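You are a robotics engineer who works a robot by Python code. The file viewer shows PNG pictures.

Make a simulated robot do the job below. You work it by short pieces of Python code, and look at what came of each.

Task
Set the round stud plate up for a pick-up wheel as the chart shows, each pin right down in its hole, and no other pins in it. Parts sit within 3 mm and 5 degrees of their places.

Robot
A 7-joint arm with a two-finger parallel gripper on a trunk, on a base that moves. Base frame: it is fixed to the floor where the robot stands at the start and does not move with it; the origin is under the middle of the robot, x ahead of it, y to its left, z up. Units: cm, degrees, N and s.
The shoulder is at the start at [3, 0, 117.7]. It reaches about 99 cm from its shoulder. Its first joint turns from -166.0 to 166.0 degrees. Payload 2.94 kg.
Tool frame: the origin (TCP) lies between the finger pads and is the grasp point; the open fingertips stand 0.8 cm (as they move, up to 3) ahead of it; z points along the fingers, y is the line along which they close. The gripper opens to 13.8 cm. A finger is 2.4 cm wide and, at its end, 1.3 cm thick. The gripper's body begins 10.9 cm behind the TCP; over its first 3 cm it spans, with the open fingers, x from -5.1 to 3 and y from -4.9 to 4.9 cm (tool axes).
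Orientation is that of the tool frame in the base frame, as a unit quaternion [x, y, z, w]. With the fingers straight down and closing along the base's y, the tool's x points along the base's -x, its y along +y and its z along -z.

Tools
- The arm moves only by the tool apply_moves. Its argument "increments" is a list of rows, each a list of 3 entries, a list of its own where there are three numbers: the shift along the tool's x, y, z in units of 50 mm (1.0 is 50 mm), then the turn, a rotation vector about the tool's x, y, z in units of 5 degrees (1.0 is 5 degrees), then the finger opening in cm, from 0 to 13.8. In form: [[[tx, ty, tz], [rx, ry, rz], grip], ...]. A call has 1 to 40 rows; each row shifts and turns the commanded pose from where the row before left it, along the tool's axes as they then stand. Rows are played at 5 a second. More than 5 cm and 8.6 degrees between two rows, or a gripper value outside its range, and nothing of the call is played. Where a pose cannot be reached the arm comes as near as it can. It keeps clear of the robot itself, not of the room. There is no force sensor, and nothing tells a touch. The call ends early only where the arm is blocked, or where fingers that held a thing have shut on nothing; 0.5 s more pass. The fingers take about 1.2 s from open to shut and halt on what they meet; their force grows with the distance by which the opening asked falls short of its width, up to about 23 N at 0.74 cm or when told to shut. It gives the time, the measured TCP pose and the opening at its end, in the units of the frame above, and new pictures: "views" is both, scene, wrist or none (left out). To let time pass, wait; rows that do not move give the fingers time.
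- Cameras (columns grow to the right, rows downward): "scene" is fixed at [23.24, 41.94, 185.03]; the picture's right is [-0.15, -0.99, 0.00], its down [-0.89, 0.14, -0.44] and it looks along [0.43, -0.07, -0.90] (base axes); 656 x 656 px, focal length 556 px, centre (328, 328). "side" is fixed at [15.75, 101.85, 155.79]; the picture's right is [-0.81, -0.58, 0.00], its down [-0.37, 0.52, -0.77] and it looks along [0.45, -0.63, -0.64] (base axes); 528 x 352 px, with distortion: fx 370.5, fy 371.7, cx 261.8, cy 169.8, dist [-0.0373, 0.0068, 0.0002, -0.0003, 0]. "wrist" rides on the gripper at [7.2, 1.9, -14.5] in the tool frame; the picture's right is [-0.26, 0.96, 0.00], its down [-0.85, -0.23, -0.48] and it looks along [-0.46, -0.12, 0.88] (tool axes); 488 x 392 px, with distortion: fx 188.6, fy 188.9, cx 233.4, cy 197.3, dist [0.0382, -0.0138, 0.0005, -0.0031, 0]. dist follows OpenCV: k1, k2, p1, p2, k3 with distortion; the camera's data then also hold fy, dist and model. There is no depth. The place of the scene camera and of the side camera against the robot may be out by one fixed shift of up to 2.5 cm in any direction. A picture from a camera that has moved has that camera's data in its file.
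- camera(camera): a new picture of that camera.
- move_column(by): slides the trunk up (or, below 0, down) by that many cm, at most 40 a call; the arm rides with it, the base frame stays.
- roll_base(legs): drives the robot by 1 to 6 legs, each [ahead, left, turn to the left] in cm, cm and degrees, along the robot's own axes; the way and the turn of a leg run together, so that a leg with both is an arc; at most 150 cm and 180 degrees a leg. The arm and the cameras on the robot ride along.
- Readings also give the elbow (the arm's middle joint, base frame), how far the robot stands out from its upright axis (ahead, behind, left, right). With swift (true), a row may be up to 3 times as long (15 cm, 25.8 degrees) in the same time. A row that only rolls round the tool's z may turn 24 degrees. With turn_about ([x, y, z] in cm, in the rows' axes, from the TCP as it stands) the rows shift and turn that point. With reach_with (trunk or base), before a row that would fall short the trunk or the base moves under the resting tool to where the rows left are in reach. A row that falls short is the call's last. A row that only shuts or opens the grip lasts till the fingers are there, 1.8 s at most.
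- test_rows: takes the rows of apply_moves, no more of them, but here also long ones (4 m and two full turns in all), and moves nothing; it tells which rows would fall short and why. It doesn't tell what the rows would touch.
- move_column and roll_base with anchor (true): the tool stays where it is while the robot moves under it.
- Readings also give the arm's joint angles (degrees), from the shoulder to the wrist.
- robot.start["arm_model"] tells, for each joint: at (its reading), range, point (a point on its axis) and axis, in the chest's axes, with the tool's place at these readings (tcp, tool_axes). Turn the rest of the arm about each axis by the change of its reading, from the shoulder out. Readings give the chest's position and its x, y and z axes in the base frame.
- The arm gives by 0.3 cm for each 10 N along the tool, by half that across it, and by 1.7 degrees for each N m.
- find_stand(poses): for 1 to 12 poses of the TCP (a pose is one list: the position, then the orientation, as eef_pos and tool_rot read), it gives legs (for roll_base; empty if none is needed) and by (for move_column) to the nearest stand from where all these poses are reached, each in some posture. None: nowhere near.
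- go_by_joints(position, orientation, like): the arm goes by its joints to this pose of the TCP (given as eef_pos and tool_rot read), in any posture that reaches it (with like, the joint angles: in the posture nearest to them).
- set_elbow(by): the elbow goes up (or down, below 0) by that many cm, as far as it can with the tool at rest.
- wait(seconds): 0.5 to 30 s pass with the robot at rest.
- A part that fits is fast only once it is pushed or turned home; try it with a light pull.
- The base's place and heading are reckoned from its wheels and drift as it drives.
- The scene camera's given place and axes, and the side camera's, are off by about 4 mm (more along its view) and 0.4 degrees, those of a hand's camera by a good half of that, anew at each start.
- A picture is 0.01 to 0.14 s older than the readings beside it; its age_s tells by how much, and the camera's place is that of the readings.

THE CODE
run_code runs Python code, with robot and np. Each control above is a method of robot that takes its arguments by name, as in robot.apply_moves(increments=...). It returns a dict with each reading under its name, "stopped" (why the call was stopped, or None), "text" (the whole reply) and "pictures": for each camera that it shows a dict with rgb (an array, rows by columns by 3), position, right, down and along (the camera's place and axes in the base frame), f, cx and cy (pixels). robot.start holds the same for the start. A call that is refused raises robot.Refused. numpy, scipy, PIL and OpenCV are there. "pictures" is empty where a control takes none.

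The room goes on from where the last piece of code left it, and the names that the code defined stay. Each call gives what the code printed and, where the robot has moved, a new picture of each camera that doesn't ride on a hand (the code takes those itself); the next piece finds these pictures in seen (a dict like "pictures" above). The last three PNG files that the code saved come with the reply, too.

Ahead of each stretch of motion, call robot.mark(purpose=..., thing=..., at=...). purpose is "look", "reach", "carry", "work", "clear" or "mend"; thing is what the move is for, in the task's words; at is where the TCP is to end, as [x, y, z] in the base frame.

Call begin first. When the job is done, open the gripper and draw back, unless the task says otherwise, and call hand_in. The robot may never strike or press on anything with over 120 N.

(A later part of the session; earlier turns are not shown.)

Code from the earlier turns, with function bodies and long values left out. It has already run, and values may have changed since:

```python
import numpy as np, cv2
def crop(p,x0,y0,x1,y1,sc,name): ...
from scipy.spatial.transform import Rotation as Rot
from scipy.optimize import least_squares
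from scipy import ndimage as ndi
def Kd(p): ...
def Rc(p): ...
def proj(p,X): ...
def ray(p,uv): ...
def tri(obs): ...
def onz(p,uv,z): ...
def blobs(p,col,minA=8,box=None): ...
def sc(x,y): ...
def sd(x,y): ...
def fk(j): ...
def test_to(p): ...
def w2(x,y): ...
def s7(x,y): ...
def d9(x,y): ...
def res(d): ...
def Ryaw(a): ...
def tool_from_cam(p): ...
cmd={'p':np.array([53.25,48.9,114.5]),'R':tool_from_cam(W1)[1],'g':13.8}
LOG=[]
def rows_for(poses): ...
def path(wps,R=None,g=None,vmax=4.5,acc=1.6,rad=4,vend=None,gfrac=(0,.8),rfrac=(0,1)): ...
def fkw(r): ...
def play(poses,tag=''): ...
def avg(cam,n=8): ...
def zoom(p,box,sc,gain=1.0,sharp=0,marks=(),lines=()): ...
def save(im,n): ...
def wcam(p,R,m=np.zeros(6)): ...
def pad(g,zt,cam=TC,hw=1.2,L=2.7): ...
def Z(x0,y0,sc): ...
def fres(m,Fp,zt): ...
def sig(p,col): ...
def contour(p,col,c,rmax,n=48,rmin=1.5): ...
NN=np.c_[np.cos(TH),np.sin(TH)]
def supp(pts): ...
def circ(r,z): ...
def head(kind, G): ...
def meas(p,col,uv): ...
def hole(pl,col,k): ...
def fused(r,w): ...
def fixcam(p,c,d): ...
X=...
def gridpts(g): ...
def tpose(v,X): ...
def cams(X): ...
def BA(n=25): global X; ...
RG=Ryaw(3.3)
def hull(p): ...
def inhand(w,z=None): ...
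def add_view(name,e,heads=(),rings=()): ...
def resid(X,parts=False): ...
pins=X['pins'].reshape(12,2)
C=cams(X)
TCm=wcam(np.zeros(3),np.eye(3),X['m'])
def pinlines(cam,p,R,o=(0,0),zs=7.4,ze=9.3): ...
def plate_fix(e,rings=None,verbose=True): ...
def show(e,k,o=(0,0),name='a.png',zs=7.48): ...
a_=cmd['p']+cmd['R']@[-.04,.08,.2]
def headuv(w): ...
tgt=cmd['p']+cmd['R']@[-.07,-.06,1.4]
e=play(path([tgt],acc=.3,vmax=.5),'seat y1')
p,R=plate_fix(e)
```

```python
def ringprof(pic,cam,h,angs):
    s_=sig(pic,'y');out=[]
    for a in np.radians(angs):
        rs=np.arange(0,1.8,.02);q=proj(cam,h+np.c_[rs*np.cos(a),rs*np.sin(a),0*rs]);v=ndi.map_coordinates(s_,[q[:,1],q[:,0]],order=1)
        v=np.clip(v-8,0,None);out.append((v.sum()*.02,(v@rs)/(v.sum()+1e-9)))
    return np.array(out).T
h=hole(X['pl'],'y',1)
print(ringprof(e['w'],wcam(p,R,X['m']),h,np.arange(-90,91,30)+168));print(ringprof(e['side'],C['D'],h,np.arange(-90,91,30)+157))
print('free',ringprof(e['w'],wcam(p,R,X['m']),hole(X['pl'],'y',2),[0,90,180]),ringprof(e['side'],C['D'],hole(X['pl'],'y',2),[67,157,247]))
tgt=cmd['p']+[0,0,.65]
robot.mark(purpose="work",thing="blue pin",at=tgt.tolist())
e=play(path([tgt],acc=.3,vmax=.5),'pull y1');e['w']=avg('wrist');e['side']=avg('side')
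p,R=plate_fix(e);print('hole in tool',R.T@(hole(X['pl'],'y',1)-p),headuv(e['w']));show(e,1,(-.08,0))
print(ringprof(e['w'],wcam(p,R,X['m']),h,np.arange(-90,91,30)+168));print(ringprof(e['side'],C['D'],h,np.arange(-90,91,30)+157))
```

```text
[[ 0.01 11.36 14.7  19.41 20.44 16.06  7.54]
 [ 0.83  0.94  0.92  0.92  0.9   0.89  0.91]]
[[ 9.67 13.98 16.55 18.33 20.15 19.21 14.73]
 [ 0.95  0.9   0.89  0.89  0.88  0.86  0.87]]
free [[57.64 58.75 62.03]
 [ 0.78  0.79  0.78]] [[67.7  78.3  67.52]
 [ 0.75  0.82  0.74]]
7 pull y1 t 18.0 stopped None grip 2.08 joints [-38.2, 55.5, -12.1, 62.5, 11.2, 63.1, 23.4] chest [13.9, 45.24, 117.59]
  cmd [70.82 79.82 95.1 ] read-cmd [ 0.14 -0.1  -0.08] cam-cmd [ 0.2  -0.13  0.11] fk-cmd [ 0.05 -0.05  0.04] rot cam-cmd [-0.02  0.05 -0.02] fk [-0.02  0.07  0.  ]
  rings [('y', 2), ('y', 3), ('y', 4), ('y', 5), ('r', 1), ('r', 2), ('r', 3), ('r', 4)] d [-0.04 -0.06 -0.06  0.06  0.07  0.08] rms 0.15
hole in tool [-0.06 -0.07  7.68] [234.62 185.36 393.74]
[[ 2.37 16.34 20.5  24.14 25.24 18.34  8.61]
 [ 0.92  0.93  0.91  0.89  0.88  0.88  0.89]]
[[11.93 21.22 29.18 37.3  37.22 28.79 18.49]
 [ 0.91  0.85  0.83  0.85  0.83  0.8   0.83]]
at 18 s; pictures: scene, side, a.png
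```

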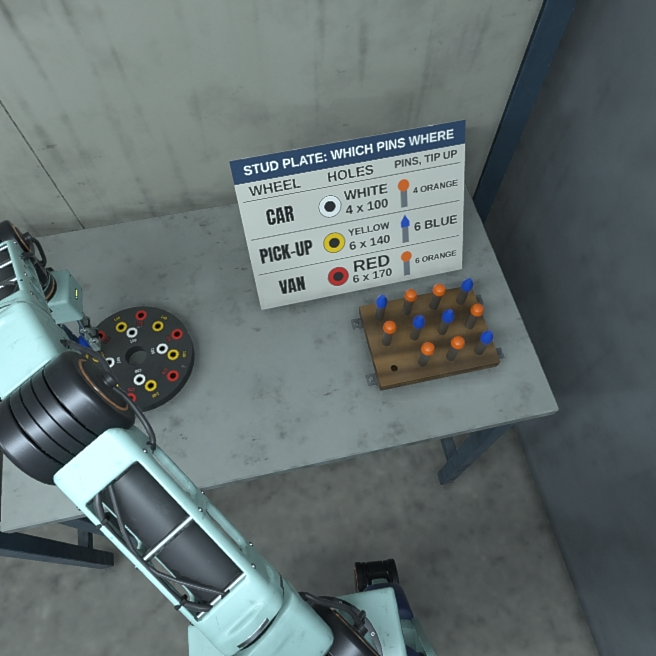

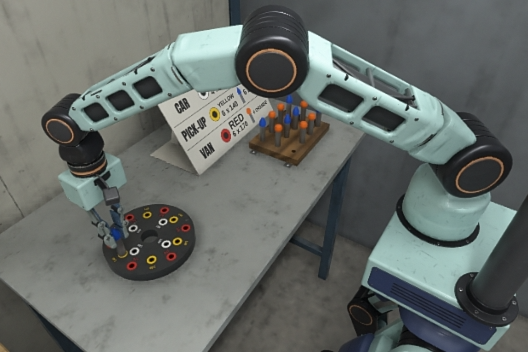

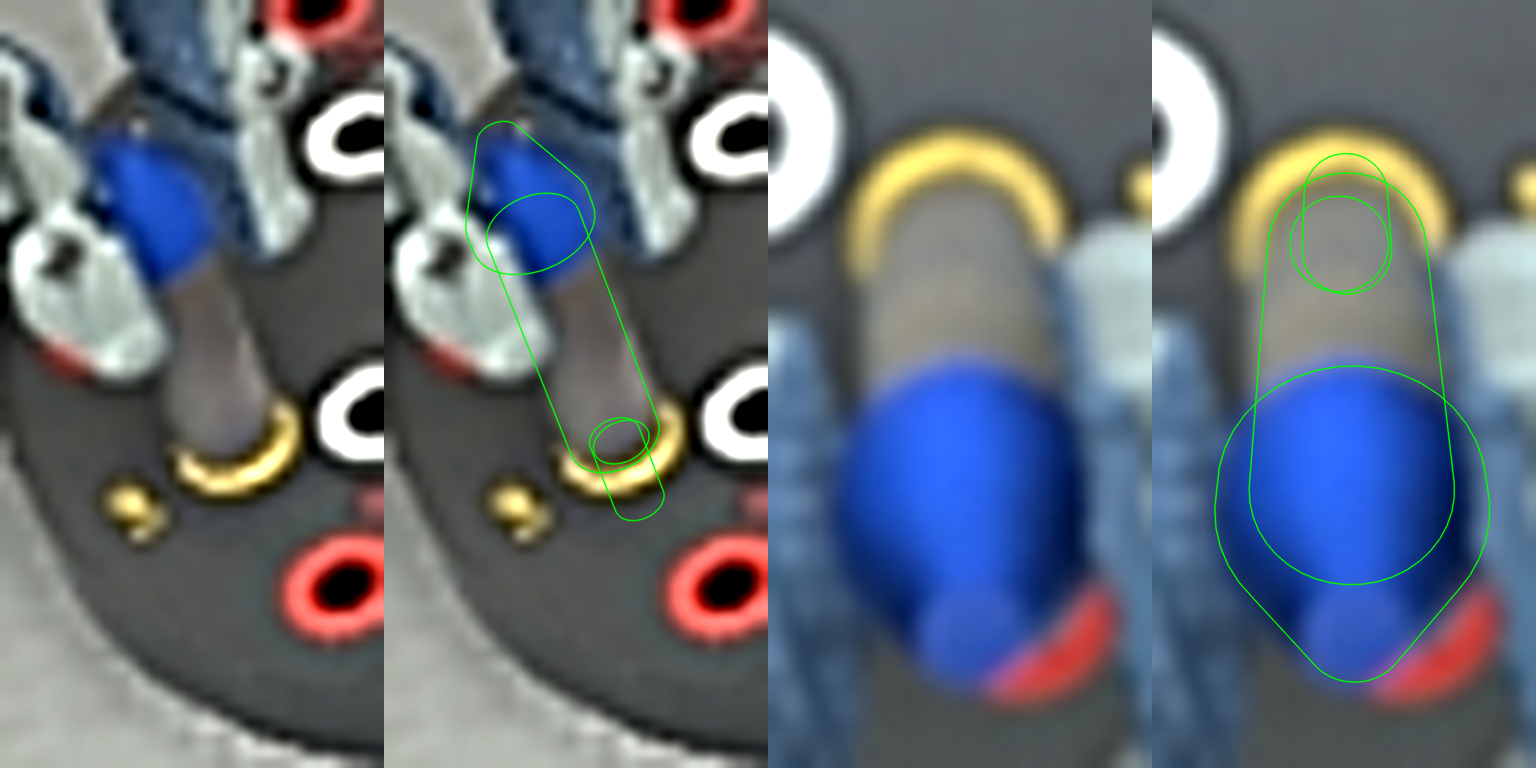

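```python
tgt=cmd['p']+[0,-.04,-.85]
robot.mark(purpose="work",thing="blue pin",at=tgt.tolist())
e=play(path([tgt],acc=.3,vmax=.5),'seat2 y1');e['w']=avg('wrist');e['side']=avg('side')
p,R=plate_fix(e);print('hole in tool',R.T@(hole(X['pl'],'y',1)-p),headuv(e['w']));show(e,1,(-.08,0))
print(ringprof(e['w'],wcam(p,R,X['m']),h,np.arange(-90,91,30)+168));print(ringprof(e['side'],C['D'],h,np.arange(-90,91,30)+157))
```

```text
8 seat2 y1 t 18.9 stopped None grip 2.08 joints [-38.2, 55.7, -12.1, 62.8, 11.2, 62.4, 23.3] chest [13.83, 45.18, 117.62]
  cmd [70.82 79.78 94.25] read-cmd [0.02 0.03 0.57] cam-cmd [ 0.17 -0.02  0.65] fk-cmd [ 0.08 -0.1   0.62] rot cam-cmd [ 0.08 -0.21  0.  ] fk [ 0.05 -0.23  0.05]
  rings [('y', 2), ('y', 3), ('y', 4), ('y', 5), ('r', 1), ('r', 2), ('r', 3), ('r', 4)] d [-0.02 -0.11  0.07  0.04  0.07  0.03] rms 0.14
hole in tool [-0.04 -0.06  7.56] [234.6  185.42 395.05]
[[ 3.26 18.23 16.69 16.47 17.49 11.54  5.29]
 [ 0.9   0.93  0.93  0.92  0.91  0.91  0.92]]
[[10.65 14.56 16.98 18.07 18.61 15.4  10.68]
 [ 0.95  0.9   0.9   0.9   0.89  0.88  0.9 ]]
at 19 s; pictures: scene, side, a.png
```

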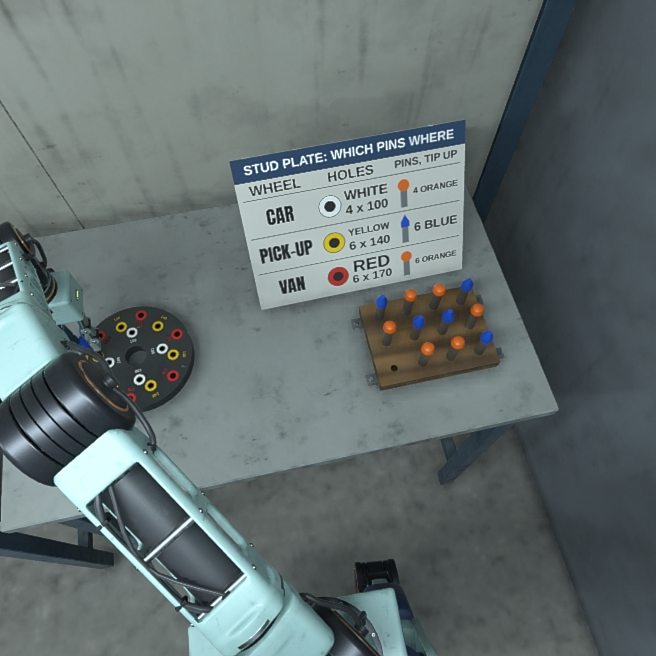

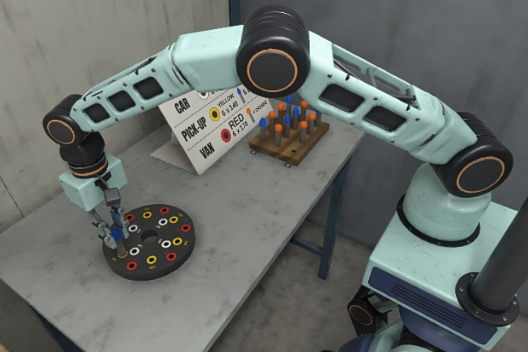

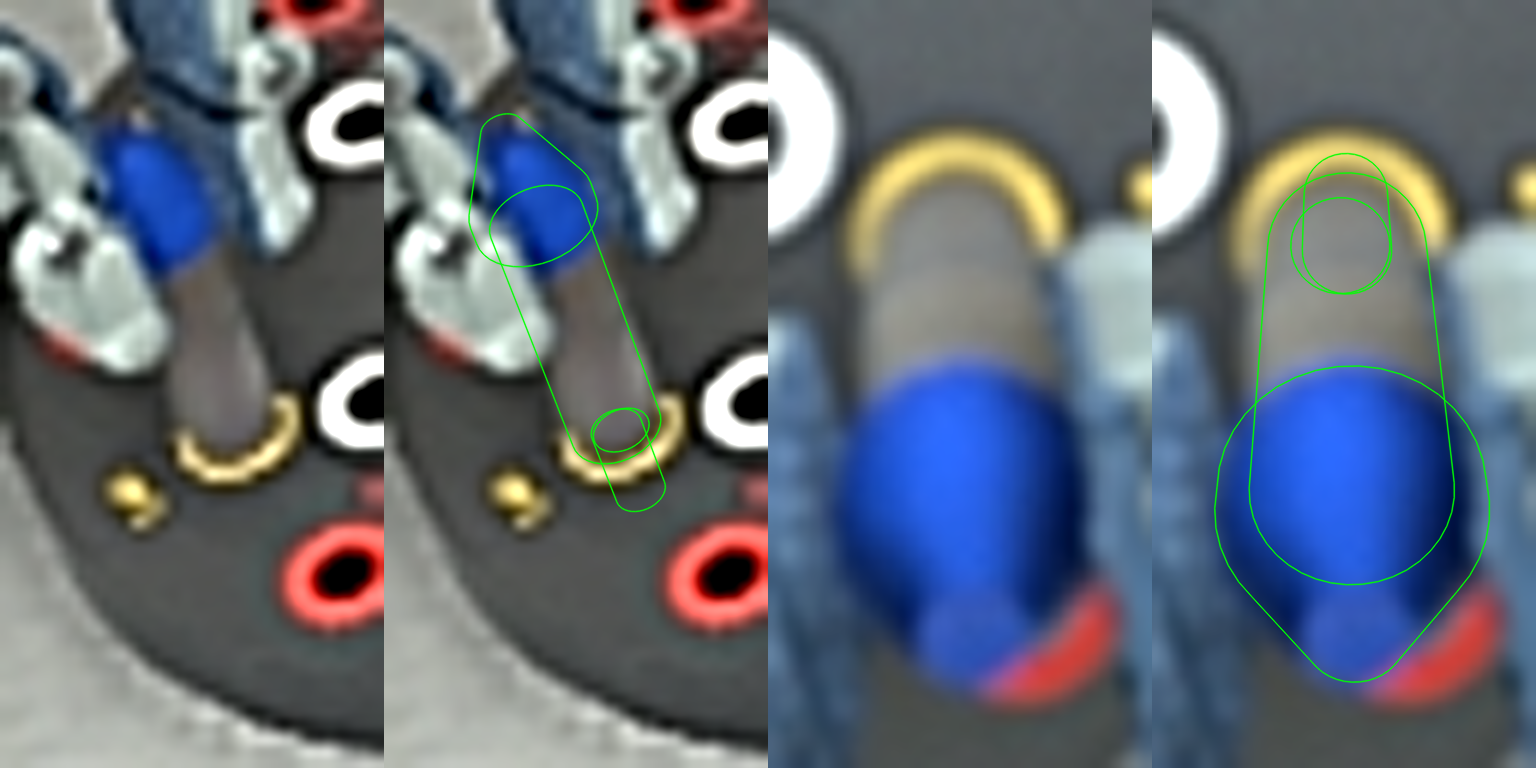

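```python
def raw(poses):
    r=robot.apply_moves(increments=rows_for(poses))
    cmd['p'],cmd['R'],cmd['g']=poses[-1][0].copy(),poses[-1][1].copy(),poses[-1][2]
    if r['stopped']: print('STOPPED',r['text']);raise RuntimeError(r['stopped'])
    return r
def release_and_reach(i,ease=.2):
    up=cmd['p']+[0,0,ease]
    robot.mark(purpose="clear",thing="blue pin",at=up.tolist())
    raw([(up,cmd['R'],3.8),(up,cmd['R'],3.8)])
    tgt=np.r_[pins[i],96.7]
    ps=path([np.r_[cmd['p'][:2],104],np.r_[pins[i],104],tgt],R=RG,g=3.8,rad=[(4,7),(7,3.5)],acc=1.2)
    robot.mark(purpose="reach",thing="blue pin",at=tgt.tolist())
    e=play(ps,'over pin %d'%i);e['w']=avg('wrist',5);return pin_check(e,i)
def pin_check(e,i):
    p,R=fused(e['r'],e['w']);t=R.T@(np.r_[pins[i],X['zh']]-p)
    h=meas(e['w'],'b',proj(TCm,t-[0,0,.8])[0]);H=head('b',X['G'])*[1,1,-1]
    r=least_squares(lambda x:supp(proj(TCm,H+np.r_[x,t[2]]))+X['eb'][2]-h,t[:2],loss='soft_l1',f_scale=.3)
    e['pin']=np.r_[r.x,t[2]];print('  pin in tool: expected',t,'seen',r.x,'rms',r.fun.std().round(2))
    save(zoom(e['w'],(165,115,305,235),6,1.5,1.2,lines=[hull(proj(TCm,H+e['pin']))]),'a.png');return e
pin_check(LOG[1],5)
e=release_and_reach(1,.55)
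save(np.hstack([zoom(e['side'],(90,190,205,290),6,1.4,1),zoom(e['scene'],(65,295,205,415),5,1.4,1)]),'b.png')
```

```text
pin in tool: expected [-0.08  0.03  1.76] seen [-0.07 -0.05] rms 0.22
9 over pin 1 t 23.6 stopped None grip 3.78 joints [8.7, 43.7, -17.6, 83.8, 14.6, 54.6, -33.0] chest [14.02, 45.25, 117.69]
  cmd [70.73 26.09 96.7 ] read-cmd [-0.06 -0.23 -0.05] cam-cmd [ 0.06 -0.14  0.08] fk-cmd [ 0.06 -0.18  0.09] rot cam-cmd [-0.27 -0.12  0.04] fk [-0.26 -0.07  0.09]
  pin in tool: expected [-0.    0.2   3.61] seen [-0.01  0.27] rms 0.25
at 24 s; pictures: scene, side, a.png, b.png
```

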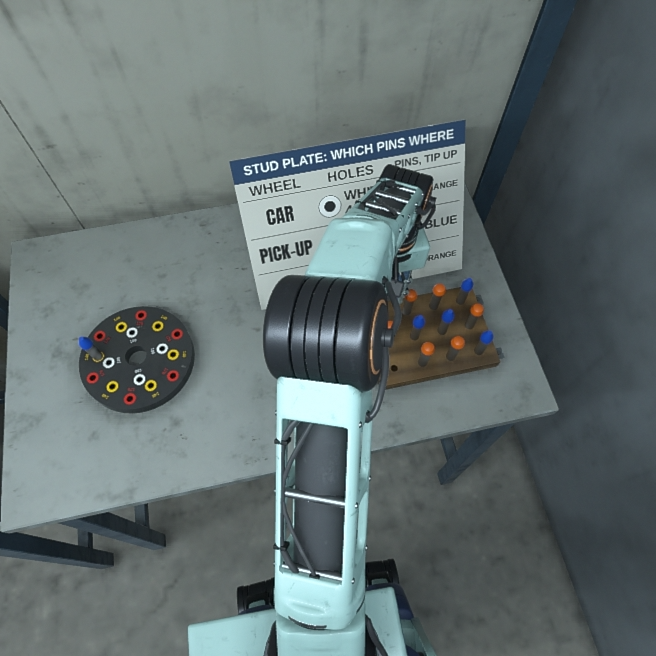

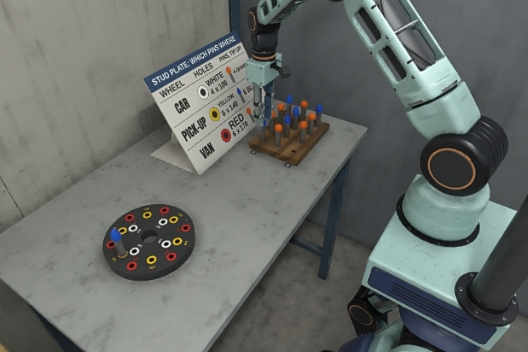

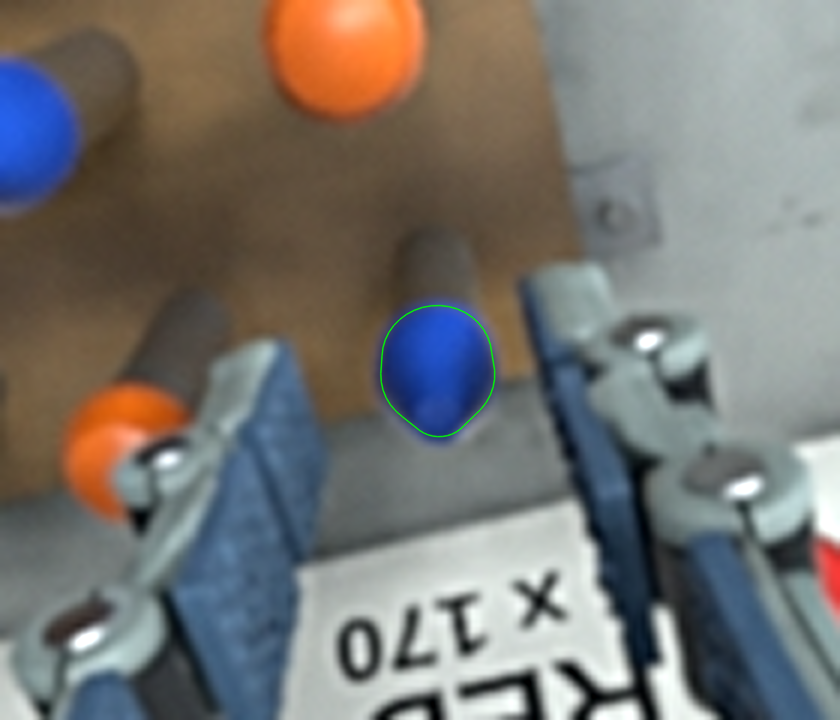

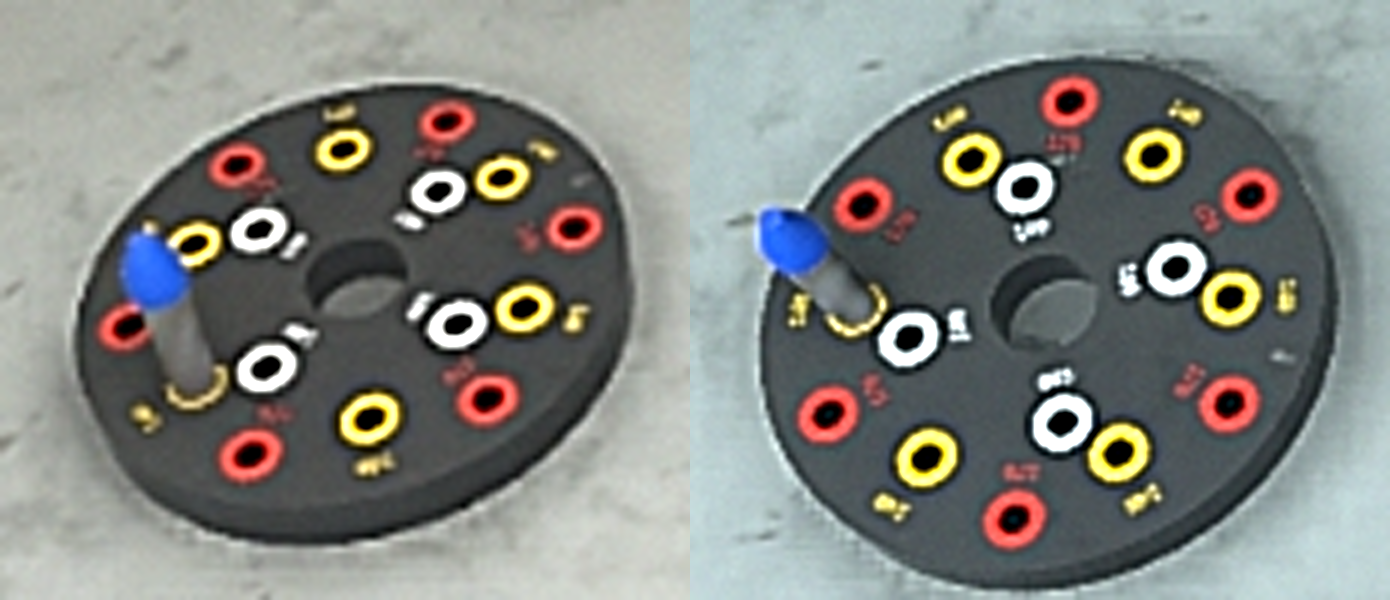

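```python
OFF=np.array([.12,-.2])
def grab_and_carry(e,i,k,zc=102.5,via=None):
    d=e['pin']-[-.05,-.03,1.75];tgt=cmd['p']+cmd['R']@d
    robot.mark(purpose="reach",thing="blue pin",at=tgt.tolist())
    e=play(path([tgt],acc=.9),'at pin %d'%i);e['w']=avg('wrist',5);pin_check(e,i)
    if abs(e['pin'][1]+.05)>.16 or abs(e['pin'][0])>.3: print('off centre');return e
    global HELD
    HELD=e['pin'].copy();u0=headuv(e['w'])
    e=play([(cmd['p'],cmd['R'],0.0)],'grip %d'%i);print('  head',u0,headuv(e['w']))
    if not 1.9<e['r']['grip_width']<2.25: print('odd grip');return e
    h=hole(X['pl'],'y',k)[:2]-OFF;tgt=np.r_[h,97.45]
    top=zc-(102.5-3.5 if zc<104 else 105.8)
    ps=path([np.r_[cmd['p'][:2],zc],np.r_[h,103],tgt] if via is None else [np.r_[cmd['p'][:2],zc],via,np.r_[h,103],tgt],R=RG,g=0,rad=[(top,5),(8,3.5)] if via is None else [(top,5),10,(8,3.5)],acc=1.0)
    t=robot.test_rows(increments=rows_for(ps))['text']
    if 'every row' not in t: print(t);return e
    robot.mark(purpose="carry",thing="blue pin",at=tgt.tolist())
    e=play(ps,'over y%d'%k);return hole_check(e,k)
def hole_check(e,k,name='a.png'):
    e['w']=avg('wrist',6);e['side']=avg('side',6)
    p,R=plate_fix(e);e['hole']=R.T@(hole(X['pl'],'y',k)-p);print('  hole in tool',e['hole'],'head',headuv(e['w']));show(e,k,(HELD[0],-.04),name,zs=HELD[2]+5.78);return e
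e=grab_and_carry(e,1,0)
```

```text
10 at pin 1 t 24.7 stopped None grip 3.78 joints [8.6, 45.0, -17.1, 84.6, 15.0, 52.4, -32.9] chest [14.01, 45.24, 117.69]
  cmd [70.67 26.38 94.84] read-cmd [ 0.08 -0.12  0.1 ] cam-cmd [ 0.11 -0.24  0.16] fk-cmd [ 0.15 -0.1   0.21] rot cam-cmd [-0.22 -0.21  0.1 ] fk [-0.25 -0.18  0.05]
  pin in tool: expected [ 0.05 -0.13  1.87] seen [-0.06 -0.23] rms 0.22
off centre
at 25 s; pictures: scene, side, a.png
```

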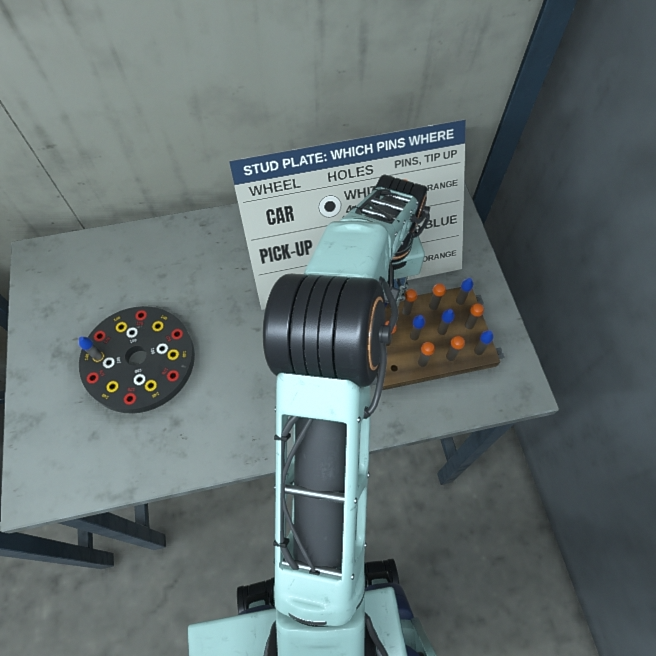

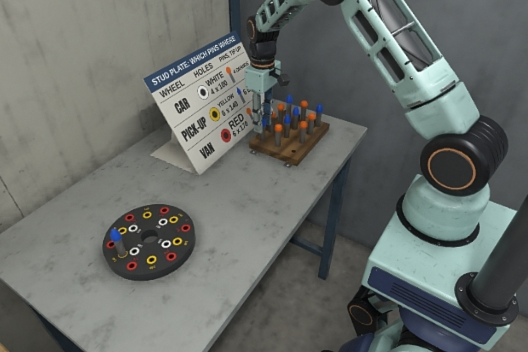

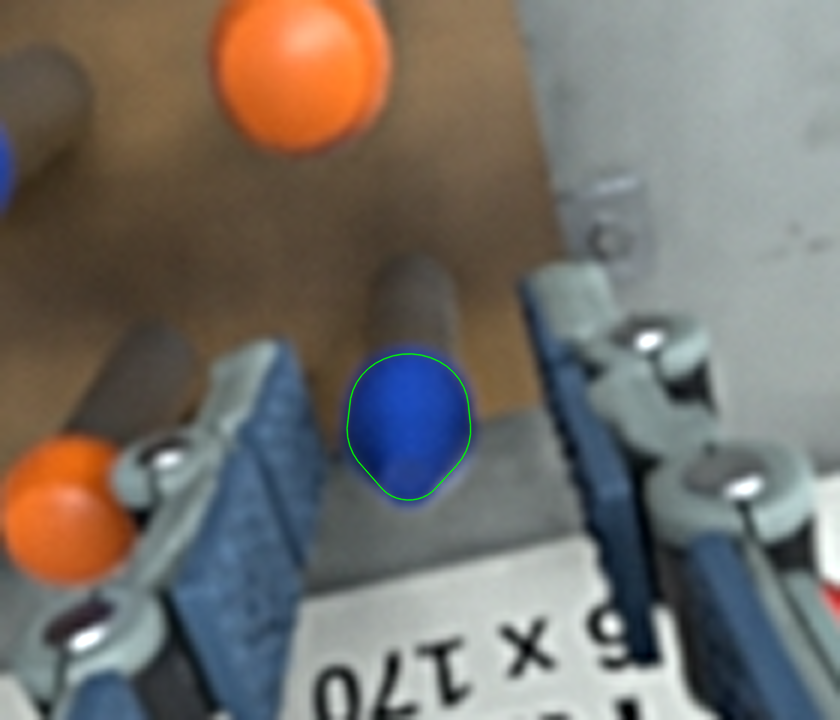

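```python
def grip_and_carry(e,i,k,zc=102.5,via=None):
    global HELD
    HELD=e['pin'].copy();u0=headuv(e['w']);dy=(e['pin'][1]+.05)*.8
    if abs(dy)>.08:
        q=cmd['p']+cmd['R']@[0,dy,0];ps=[(q,cmd['R'],3.2),(q,cmd['R'],0.0)]
    else: ps=[(cmd['p'],cmd['R'],0.0)]
    e=play(ps,'grip %d'%i);print('  head',u0,headuv(e['w']))
    if not 1.9<e['r']['grip_width']<2.25: print('odd grip');return e
    h=hole(X['pl'],'y',k)[:2]-OFF;tgt=np.r_[h,97.45]
    top=zc-(102.5-3.5 if zc<104 else 105.8)
    ps=path([np.r_[cmd['p'][:2],zc],np.r_[h,103],tgt] if via is None else [np.r_[cmd['p'][:2],zc],via,np.r_[h,103],tgt],R=RG,g=0,rad=[(top,5),(8,3.5)] if via is None else [(top,5),10,(8,3.5)],acc=1.0)
    ps+=[ps[-1]]*2
    t=robot.test_rows(increments=rows_for(ps))['text']
    if 'every row' not in t: print(t);return e
    robot.mark(purpose="carry",thing="blue pin",at=tgt.tolist())
    e=play(ps,'over y%d'%k);return hole_check(e,k)
e=grip_and_carry(e,1,0)
```

```text
11 grip 1 t 25.3 stopped None grip 2.1 joints [8.8, 45.0, -17.1, 84.6, 15.0, 52.4, -33.1] chest [14.02, 45.24, 117.69]
  cmd [70.68 26.23 94.84] read-cmd [-0.02  0.03  0.27] cam-cmd [ 0.13 -0.03  0.21] fk-cmd [ 0.08 -0.14  0.2 ] rot cam-cmd [-0.22 -0.2   0.07] fk [-0.25 -0.17  0.05]
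  head [232.43 184.68 363.4 ] [234.71 183.83 340.45]
12 over y0 t 29.4 stopped None grip 2.1 joints [-32.1, 59.4, -13.1, 51.1, 11.9, 70.4, 18.5] chest [13.98, 45.14, 117.71]
  cmd [76.37 75.56 97.45] read-cmd [ 0.08 -0.13  0.02] cam-cmd [ 0.04 -0.02 -0.04] fk-cmd [ 0.03 -0.03  0.02] rot cam-cmd [ 0.02 -0.25 -0.03] fk [ 0.02 -0.16  0.09]
  rings [('y', 3), ('y', 4), ('y', 5), ('r', 0), ('r', 1), ('r', 3), ('r', 4)] d [ 0.   -0.04  0.04  0.    0.05 -0.02] rms 0.16
  hole in tool [-0.05 -0.11 10.11] head [234.64 184.32 377.21]
at 29 s; pictures: scene, side, a.png
```

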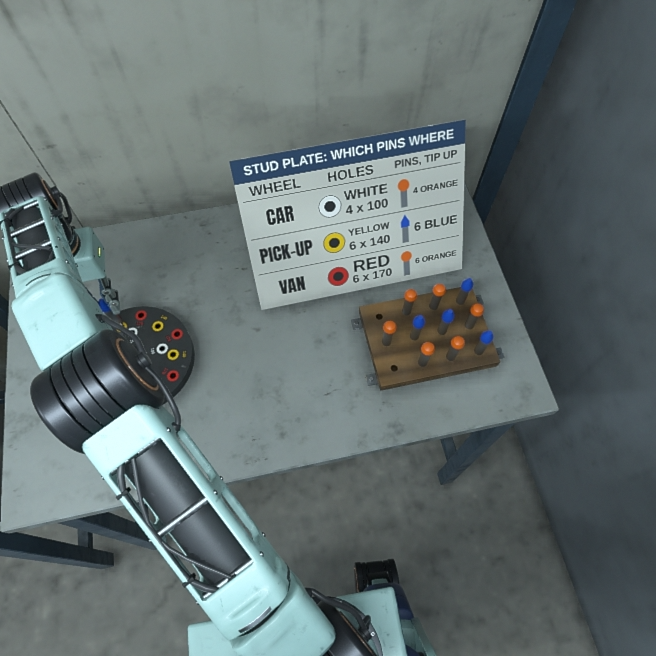

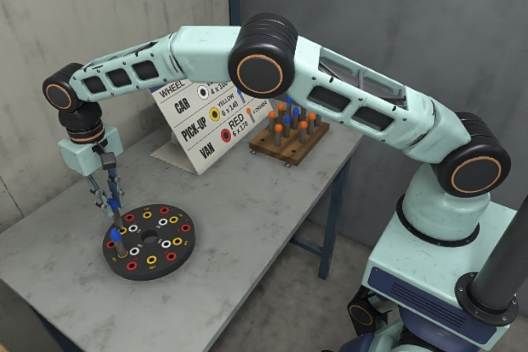

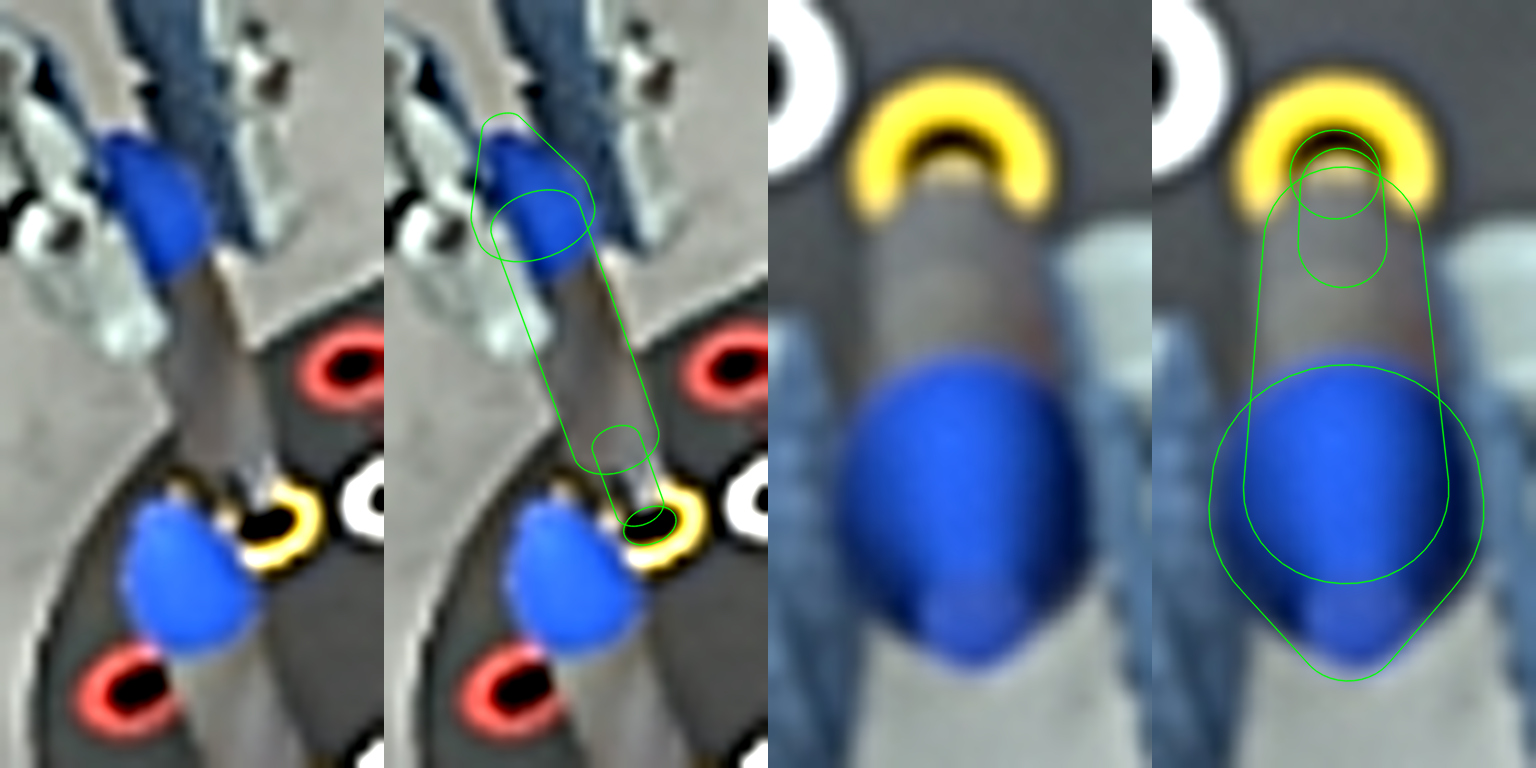

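```python
def insert(e,k,dxy):
    zs=HELD[2]+5.8;u0=headuv(e['w']);gap=e['hole'][2]-zs
    d1=gap-1.15
    a_=cmd['p']+cmd['R']@[dxy[0],dxy[1],.25];tgt=cmd['p']+cmd['R']@[dxy[0],dxy[1],d1]
    robot.mark(purpose="carry",thing="blue pin",at=(tgt-[0,0,1.15]).tolist())
    e=play(path([a_,tgt],acc=.3,vmax=.45,rad=.1),'half y%d'%k);hole_check(e,k)
    if e['hole'][2]-zs>1.4 or np.linalg.norm(headuv(e['w'])[:2]-u0[:2])>.8: print('NOT entering');return e
    tgt=cmd['p']+cmd['R']@[(e['hole'][0]-HELD[0])*.5,(e['hole'][1]+.05)*.5,e['hole'][2]-zs+.25]
    robot.mark(purpose="work",thing="blue pin",at=tgt.tolist())
    e=play(path([tgt],acc=.35,vmax=.6),'seat y%d'%k);hole_check(e,k)
    print('  gap',e['hole'][2]-zs,ringprof(e['w'],wcam(*e['pose'],X['m']),hole(X['pl'],'y',k),np.arange(-60,61,30)+168)[0],ringprof(e['side'],C['D'],hole(X['pl'],'y',k),np.arange(-60,61,30)+157)[0])
    return e
e=insert(e,0,(0,-.03))
```

```text
13 half y0 t 30.6 stopped None grip 2.1 joints [-32.0, 59.9, -13.1, 51.4, 11.8, 69.3, 18.4] chest [13.72, 45.2, 117.63]
  cmd [76.37 75.53 96.16] read-cmd [ 0.07 -0.14  0.58] cam-cmd [ 0.12 -0.11  0.53] fk-cmd [ 0.04 -0.1   0.55] rot cam-cmd [-0.02 -0.47  0.01] fk [-0.04 -0.59  0.06]
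  rings [('y', 2), ('y', 3), ('y', 4), ('y', 5), ('r', 0), ('r', 1), ('r', 3), ('r', 4)] d [ 0.07 -0.05  0.01  0.03  0.06 -0.03] rms 0.17
  hole in tool [0.09 0.   9.35] head [234.61 184.36 374.67]
NOT entering
at 31 s; pictures: scene, side, a.png
```

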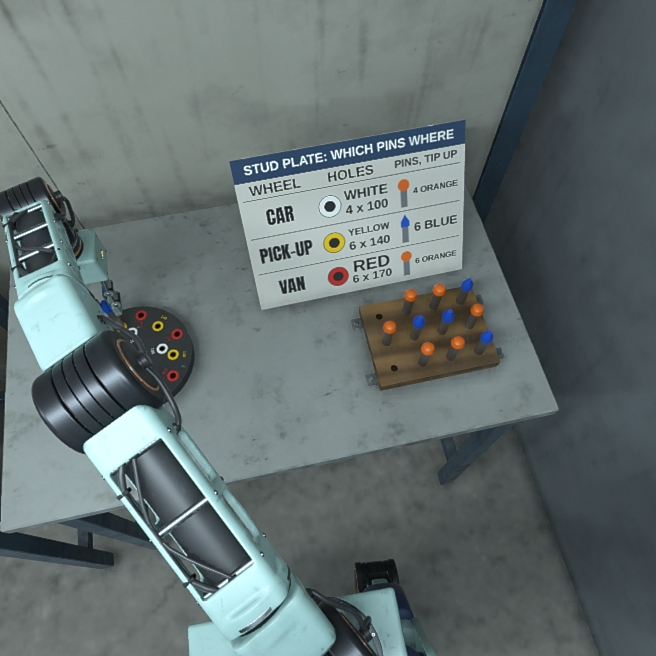

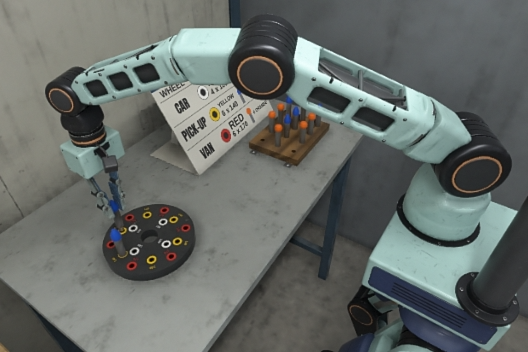

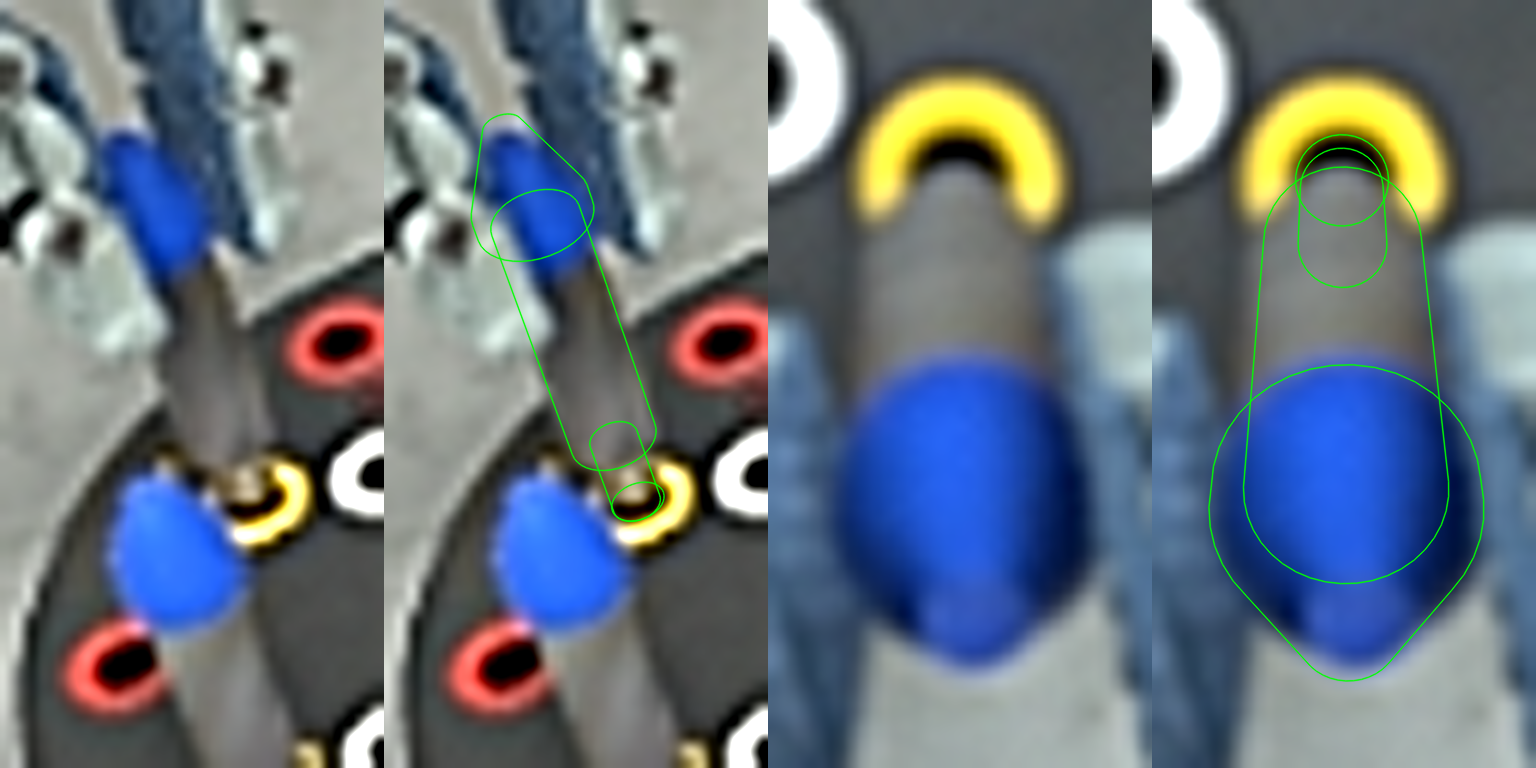

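```python
a_=cmd['p']+cmd['R']@[.02,0,-.55];tgt=cmd['p']+cmd['R']@[.15,0.02,-.65]
robot.mark(purpose="mend",thing="blue pin",at=tgt.tolist())
e=play([(a_,cmd['R'],0),(tgt,cmd['R'],0),(tgt,cmd['R'],0)],'ease y0');e=hole_check(e,0)
```

```text
14 ease y0 t 31.3 stopped None grip 2.1 joints [-32.0, 59.6, -13.0, 51.8, 11.8, 69.4, 18.5] chest [13.88, 45.21, 117.67]
  cmd [76.22 75.54 96.81] read-cmd [ 0.13 -0.11  0.02] cam-cmd [ 0.14 -0.03 -0.01] fk-cmd [ 0.13 -0.13 -0.03] rot cam-cmd [-0.04 -0.2   0.05] fk [-0.04 -0.3  -0.06]
  rings [('y', 2), ('y', 3), ('y', 4), ('y', 5), ('r', 0), ('r', 1), ('r', 3), ('r', 4)] d [ 0.05 -0.09 -0.04  0.03  0.07  0.02] rms 0.18
  hole in tool [-0.07 -0.    9.38] head [234.6  184.39 376.52]
at 31 s; pictures: scene, side, a.png
```

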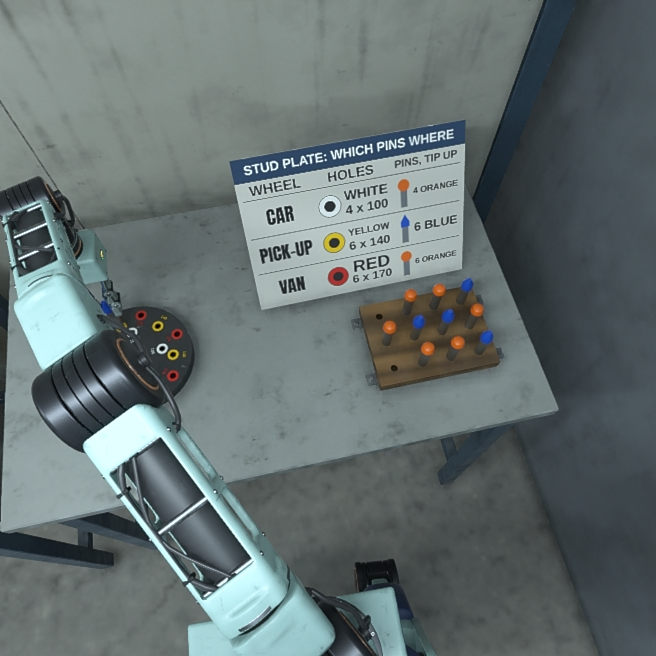

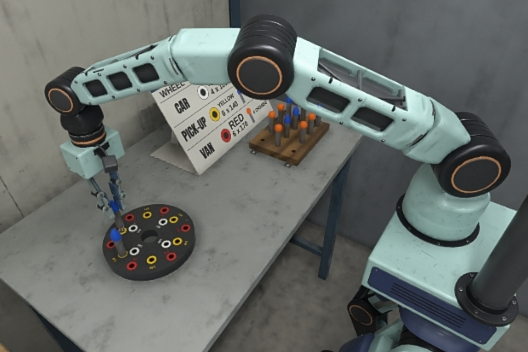

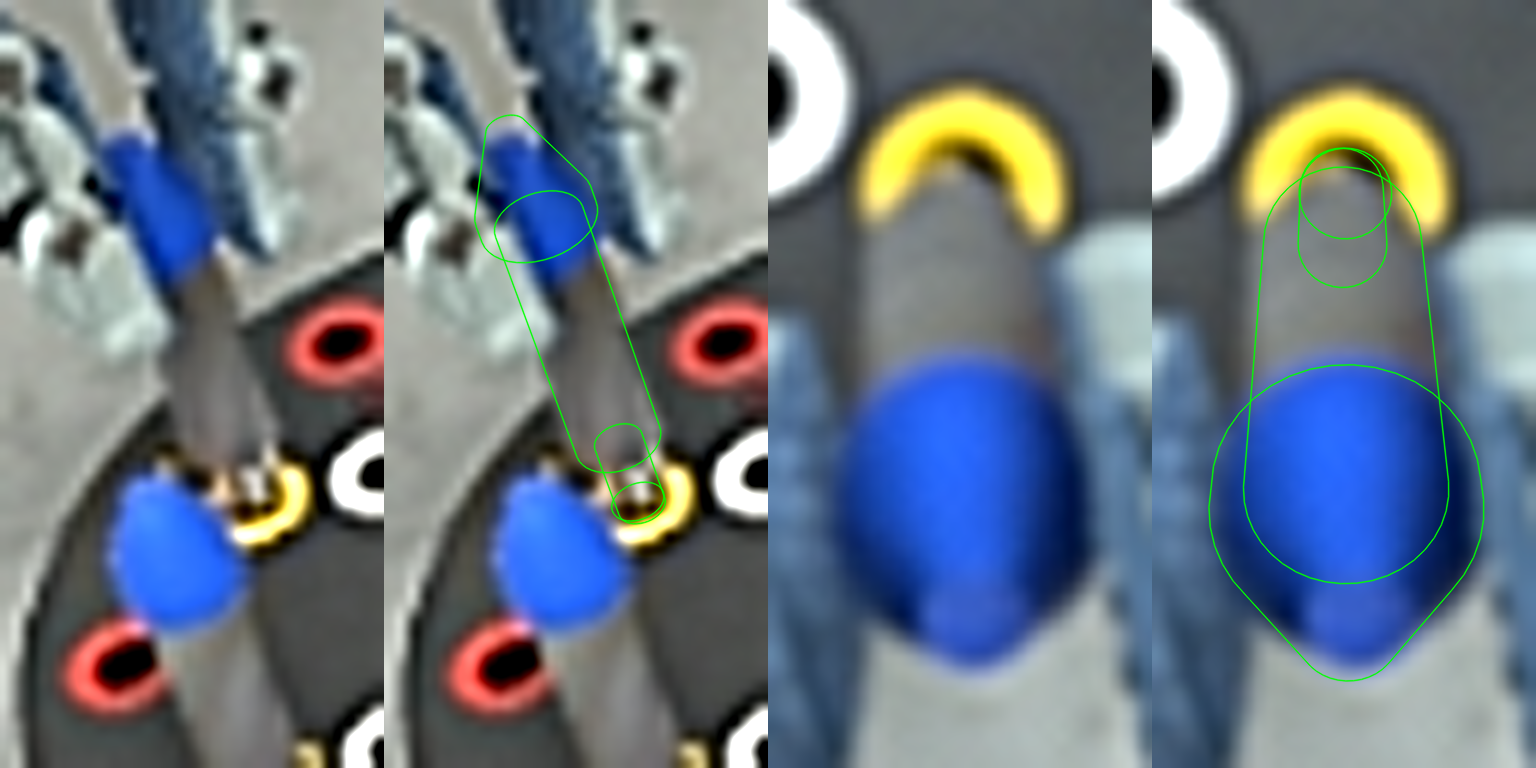

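```python
SPX=-.14
def insert(e,k,dxy,pre=.25):
    zs=HELD[2]+5.8;u0=headuv(e['w']);gap=e['hole'][2]-zs
    d1=gap-1.25
    a_=cmd['p']+cmd['R']@[dxy[0],dxy[1],pre];tgt=cmd['p']+cmd['R']@[dxy[0],dxy[1],d1]
    robot.mark(purpose="carry",thing="blue pin",at=(tgt-[0,0,1.25]).tolist())
    e=play(path([a_,tgt],acc=.2,vmax=.35,rad=.03),'half y%d'%k);hole_check(e,k)
    if e['hole'][2]-zs>1.48 or np.linalg.norm(headuv(e['w'])[:2]-u0[:2])>.8: print('NOT entering');return e
    return seat(e,k)
def seat(e,k):
    zs=HELD[2]+5.8
    tgt=cmd['p']+cmd['R']@[(e['hole'][0]-SPX)*.5,(e['hole'][1]+.05)*.5,e['hole'][2]-zs+.28]
    robot.mark(purpose="work",thing="blue pin",at=tgt.tolist())
    e=play(path([tgt],acc=.35,vmax=.6),'seat y%d'%k);hole_check(e,k)
    print('  gap',e['hole'][2]-zs,ringprof(e['w'],wcam(*e['pose'],X['m']),hole(X['pl'],'y',k),np.arange(-60,61,30)+168)[0],ringprof(e['side'],C['D'],hole(X['pl'],'y',k),np.arange(-60,61,30)+157)[0])
    return e
e=insert(e,0,(.08,.05),pre=0)
```

```text
15 half y0 t 32.5 stopped None grip 2.1 joints [-32.1, 59.7, -12.9, 52.1, 11.8, 69.0, 18.5] chest [13.89, 45.21, 117.68]
  cmd [76.14 75.58 96.35] read-cmd [ 0.   -0.11  0.1 ] cam-cmd [ 0.2  -0.08 -0.02] fk-cmd [ 0.12 -0.06  0.14] rot cam-cmd [-0.07 -0.24  0.04] fk [-0.   -0.27  0.03]
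  rings [('y', 3), ('y', 4), ('y', 5), ('r', 0), ('r', 1), ('r', 3), ('r', 4)] d [ 0.02 -0.02  0.05  0.01  0.07 -0.02] rms 0.16
  hole in tool [-0.21 -0.13  9.09] head [234.61 184.37 376.42]
16 seat y0 t 33.8 stopped None grip 2.1 joints [-32.0, 60.8, -12.7, 52.5, 11.9, 67.4, 18.4] chest [13.89, 45.18, 117.68]
  cmd [76.17 75.55 94.64] read-cmd [ 0.17 -0.01  0.38] cam-cmd [ 0.34 -0.02  0.31] fk-cmd [ 0.19 -0.05  0.39] rot cam-cmd [ 0.04 -0.44  0.02] fk [ 0.09 -0.39  0.01]
  rings [('y', 4), ('y', 5), ('r', 0), ('r', 3), ('r', 4)] d [-0.14 -0.09  0.05 -0.01  0.05  0.01] rms 0.13
  hole in tool [-0.18 -0.1   7.68] head [234.63 184.42 376.7 ]
  gap 0.007933096106716775 [15.49 11.28 13.78 15.05 10.44] [ 0.    0.   12.98 11.48  8.4 ]
at 34 s; pictures: scene, side, a.png
```

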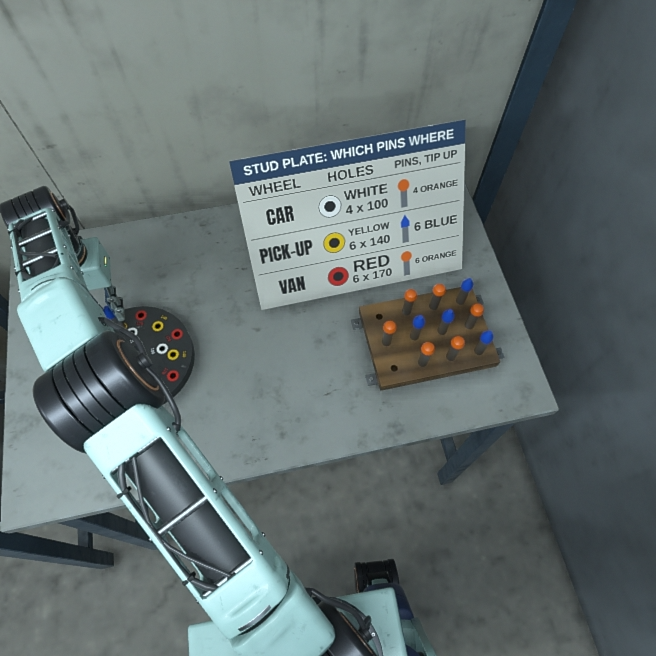

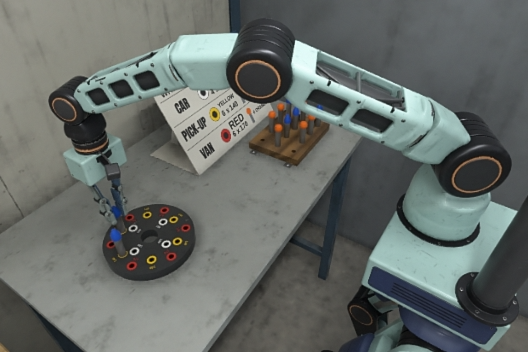

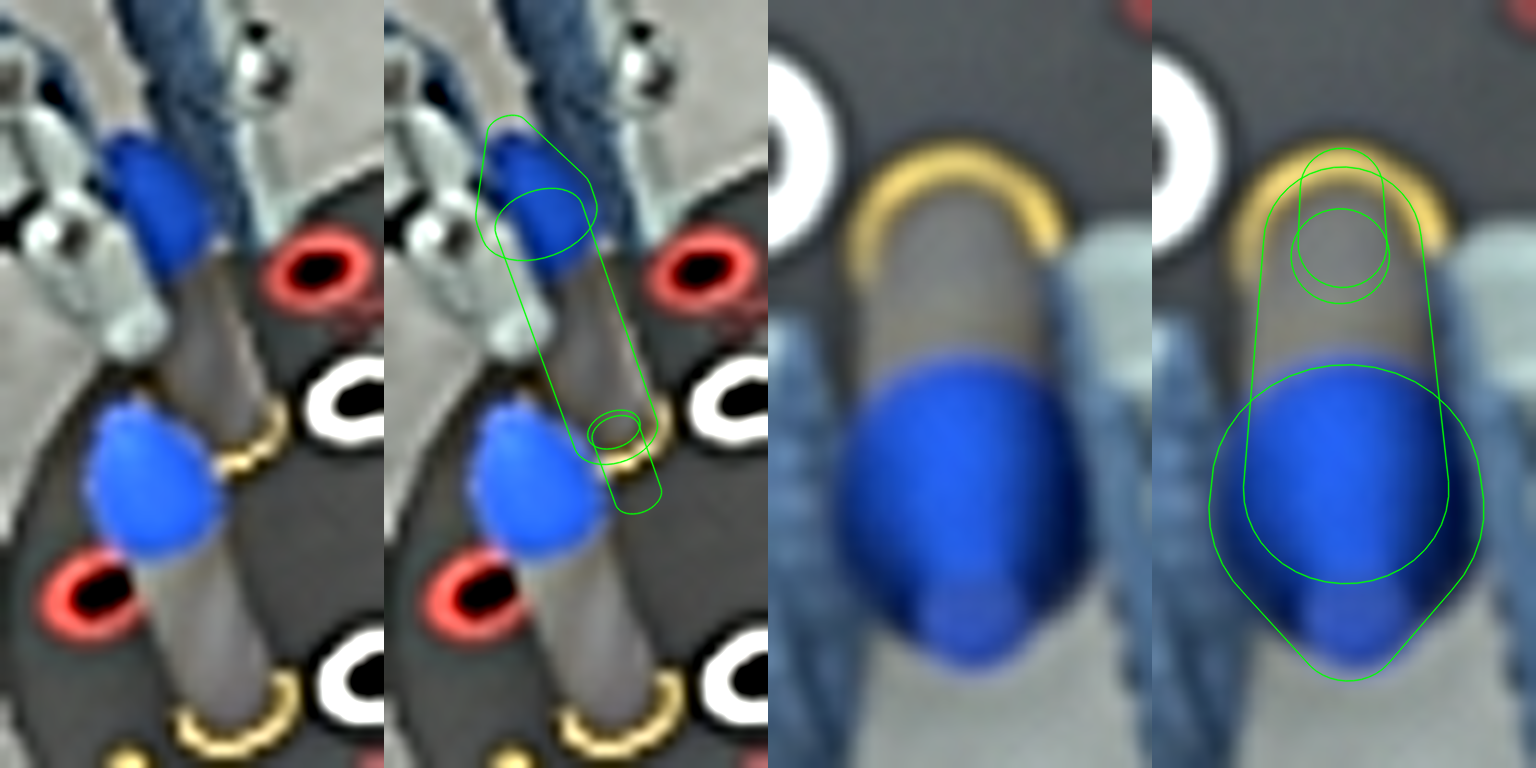

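```python
SPX=-.17;SPY=-.07;ROFF=np.array([-.05,.1])
def release_and_reach(i,ease=.25):
    up=cmd['p']+[0,0,ease]
    robot.mark(purpose="clear",thing="blue pin",at=up.tolist())
    raw([(up,cmd['R'],3.8),(up,cmd['R'],3.8)])
    xy=pins[i]+ROFF;tgt=np.r_[xy,96.4]
    ps=path([np.r_[cmd['p'][:2],104],np.r_[xy,104],tgt],R=RG,g=3.8,rad=[(4,7),(7,3.5)],acc=1.0);ps+=[ps[-1]]
    robot.mark(purpose="reach",thing="blue pin",at=tgt.tolist())
    e=play(ps,'over pin %d'%i);e['w']=avg('wrist',5)
    save(np.hstack([zoom(e['side'],(90,185,205,285),6,1.4,1),zoom(e['scene'],(65,295,205,415),5,1.4,1)]),'b.png')
    return pin_check(e,i)
e=release_and_reach(3)
```

```text
17 over pin 3 t 38.8 stopped None grip 3.77 joints [14.9, 41.0, -18.2, 89.6, 14.9, 51.7, -41.0] chest [13.93, 45.22, 117.59]
  cmd [65.6  20.37 96.4 ] read-cmd [ 0.2  -0.27  0.13] cam-cmd [ 0.13 -0.17  0.18] fk-cmd [ 0.25 -0.12 -0.01] rot cam-cmd [-0.27  0.08 -0.08] fk [-0.21 -0.    0.08]
  pin in tool: expected [0.12 0.11 3.37] seen [0.12 0.03] rms 0.21
at 39 s; pictures: scene, side, b.png, a.png
```

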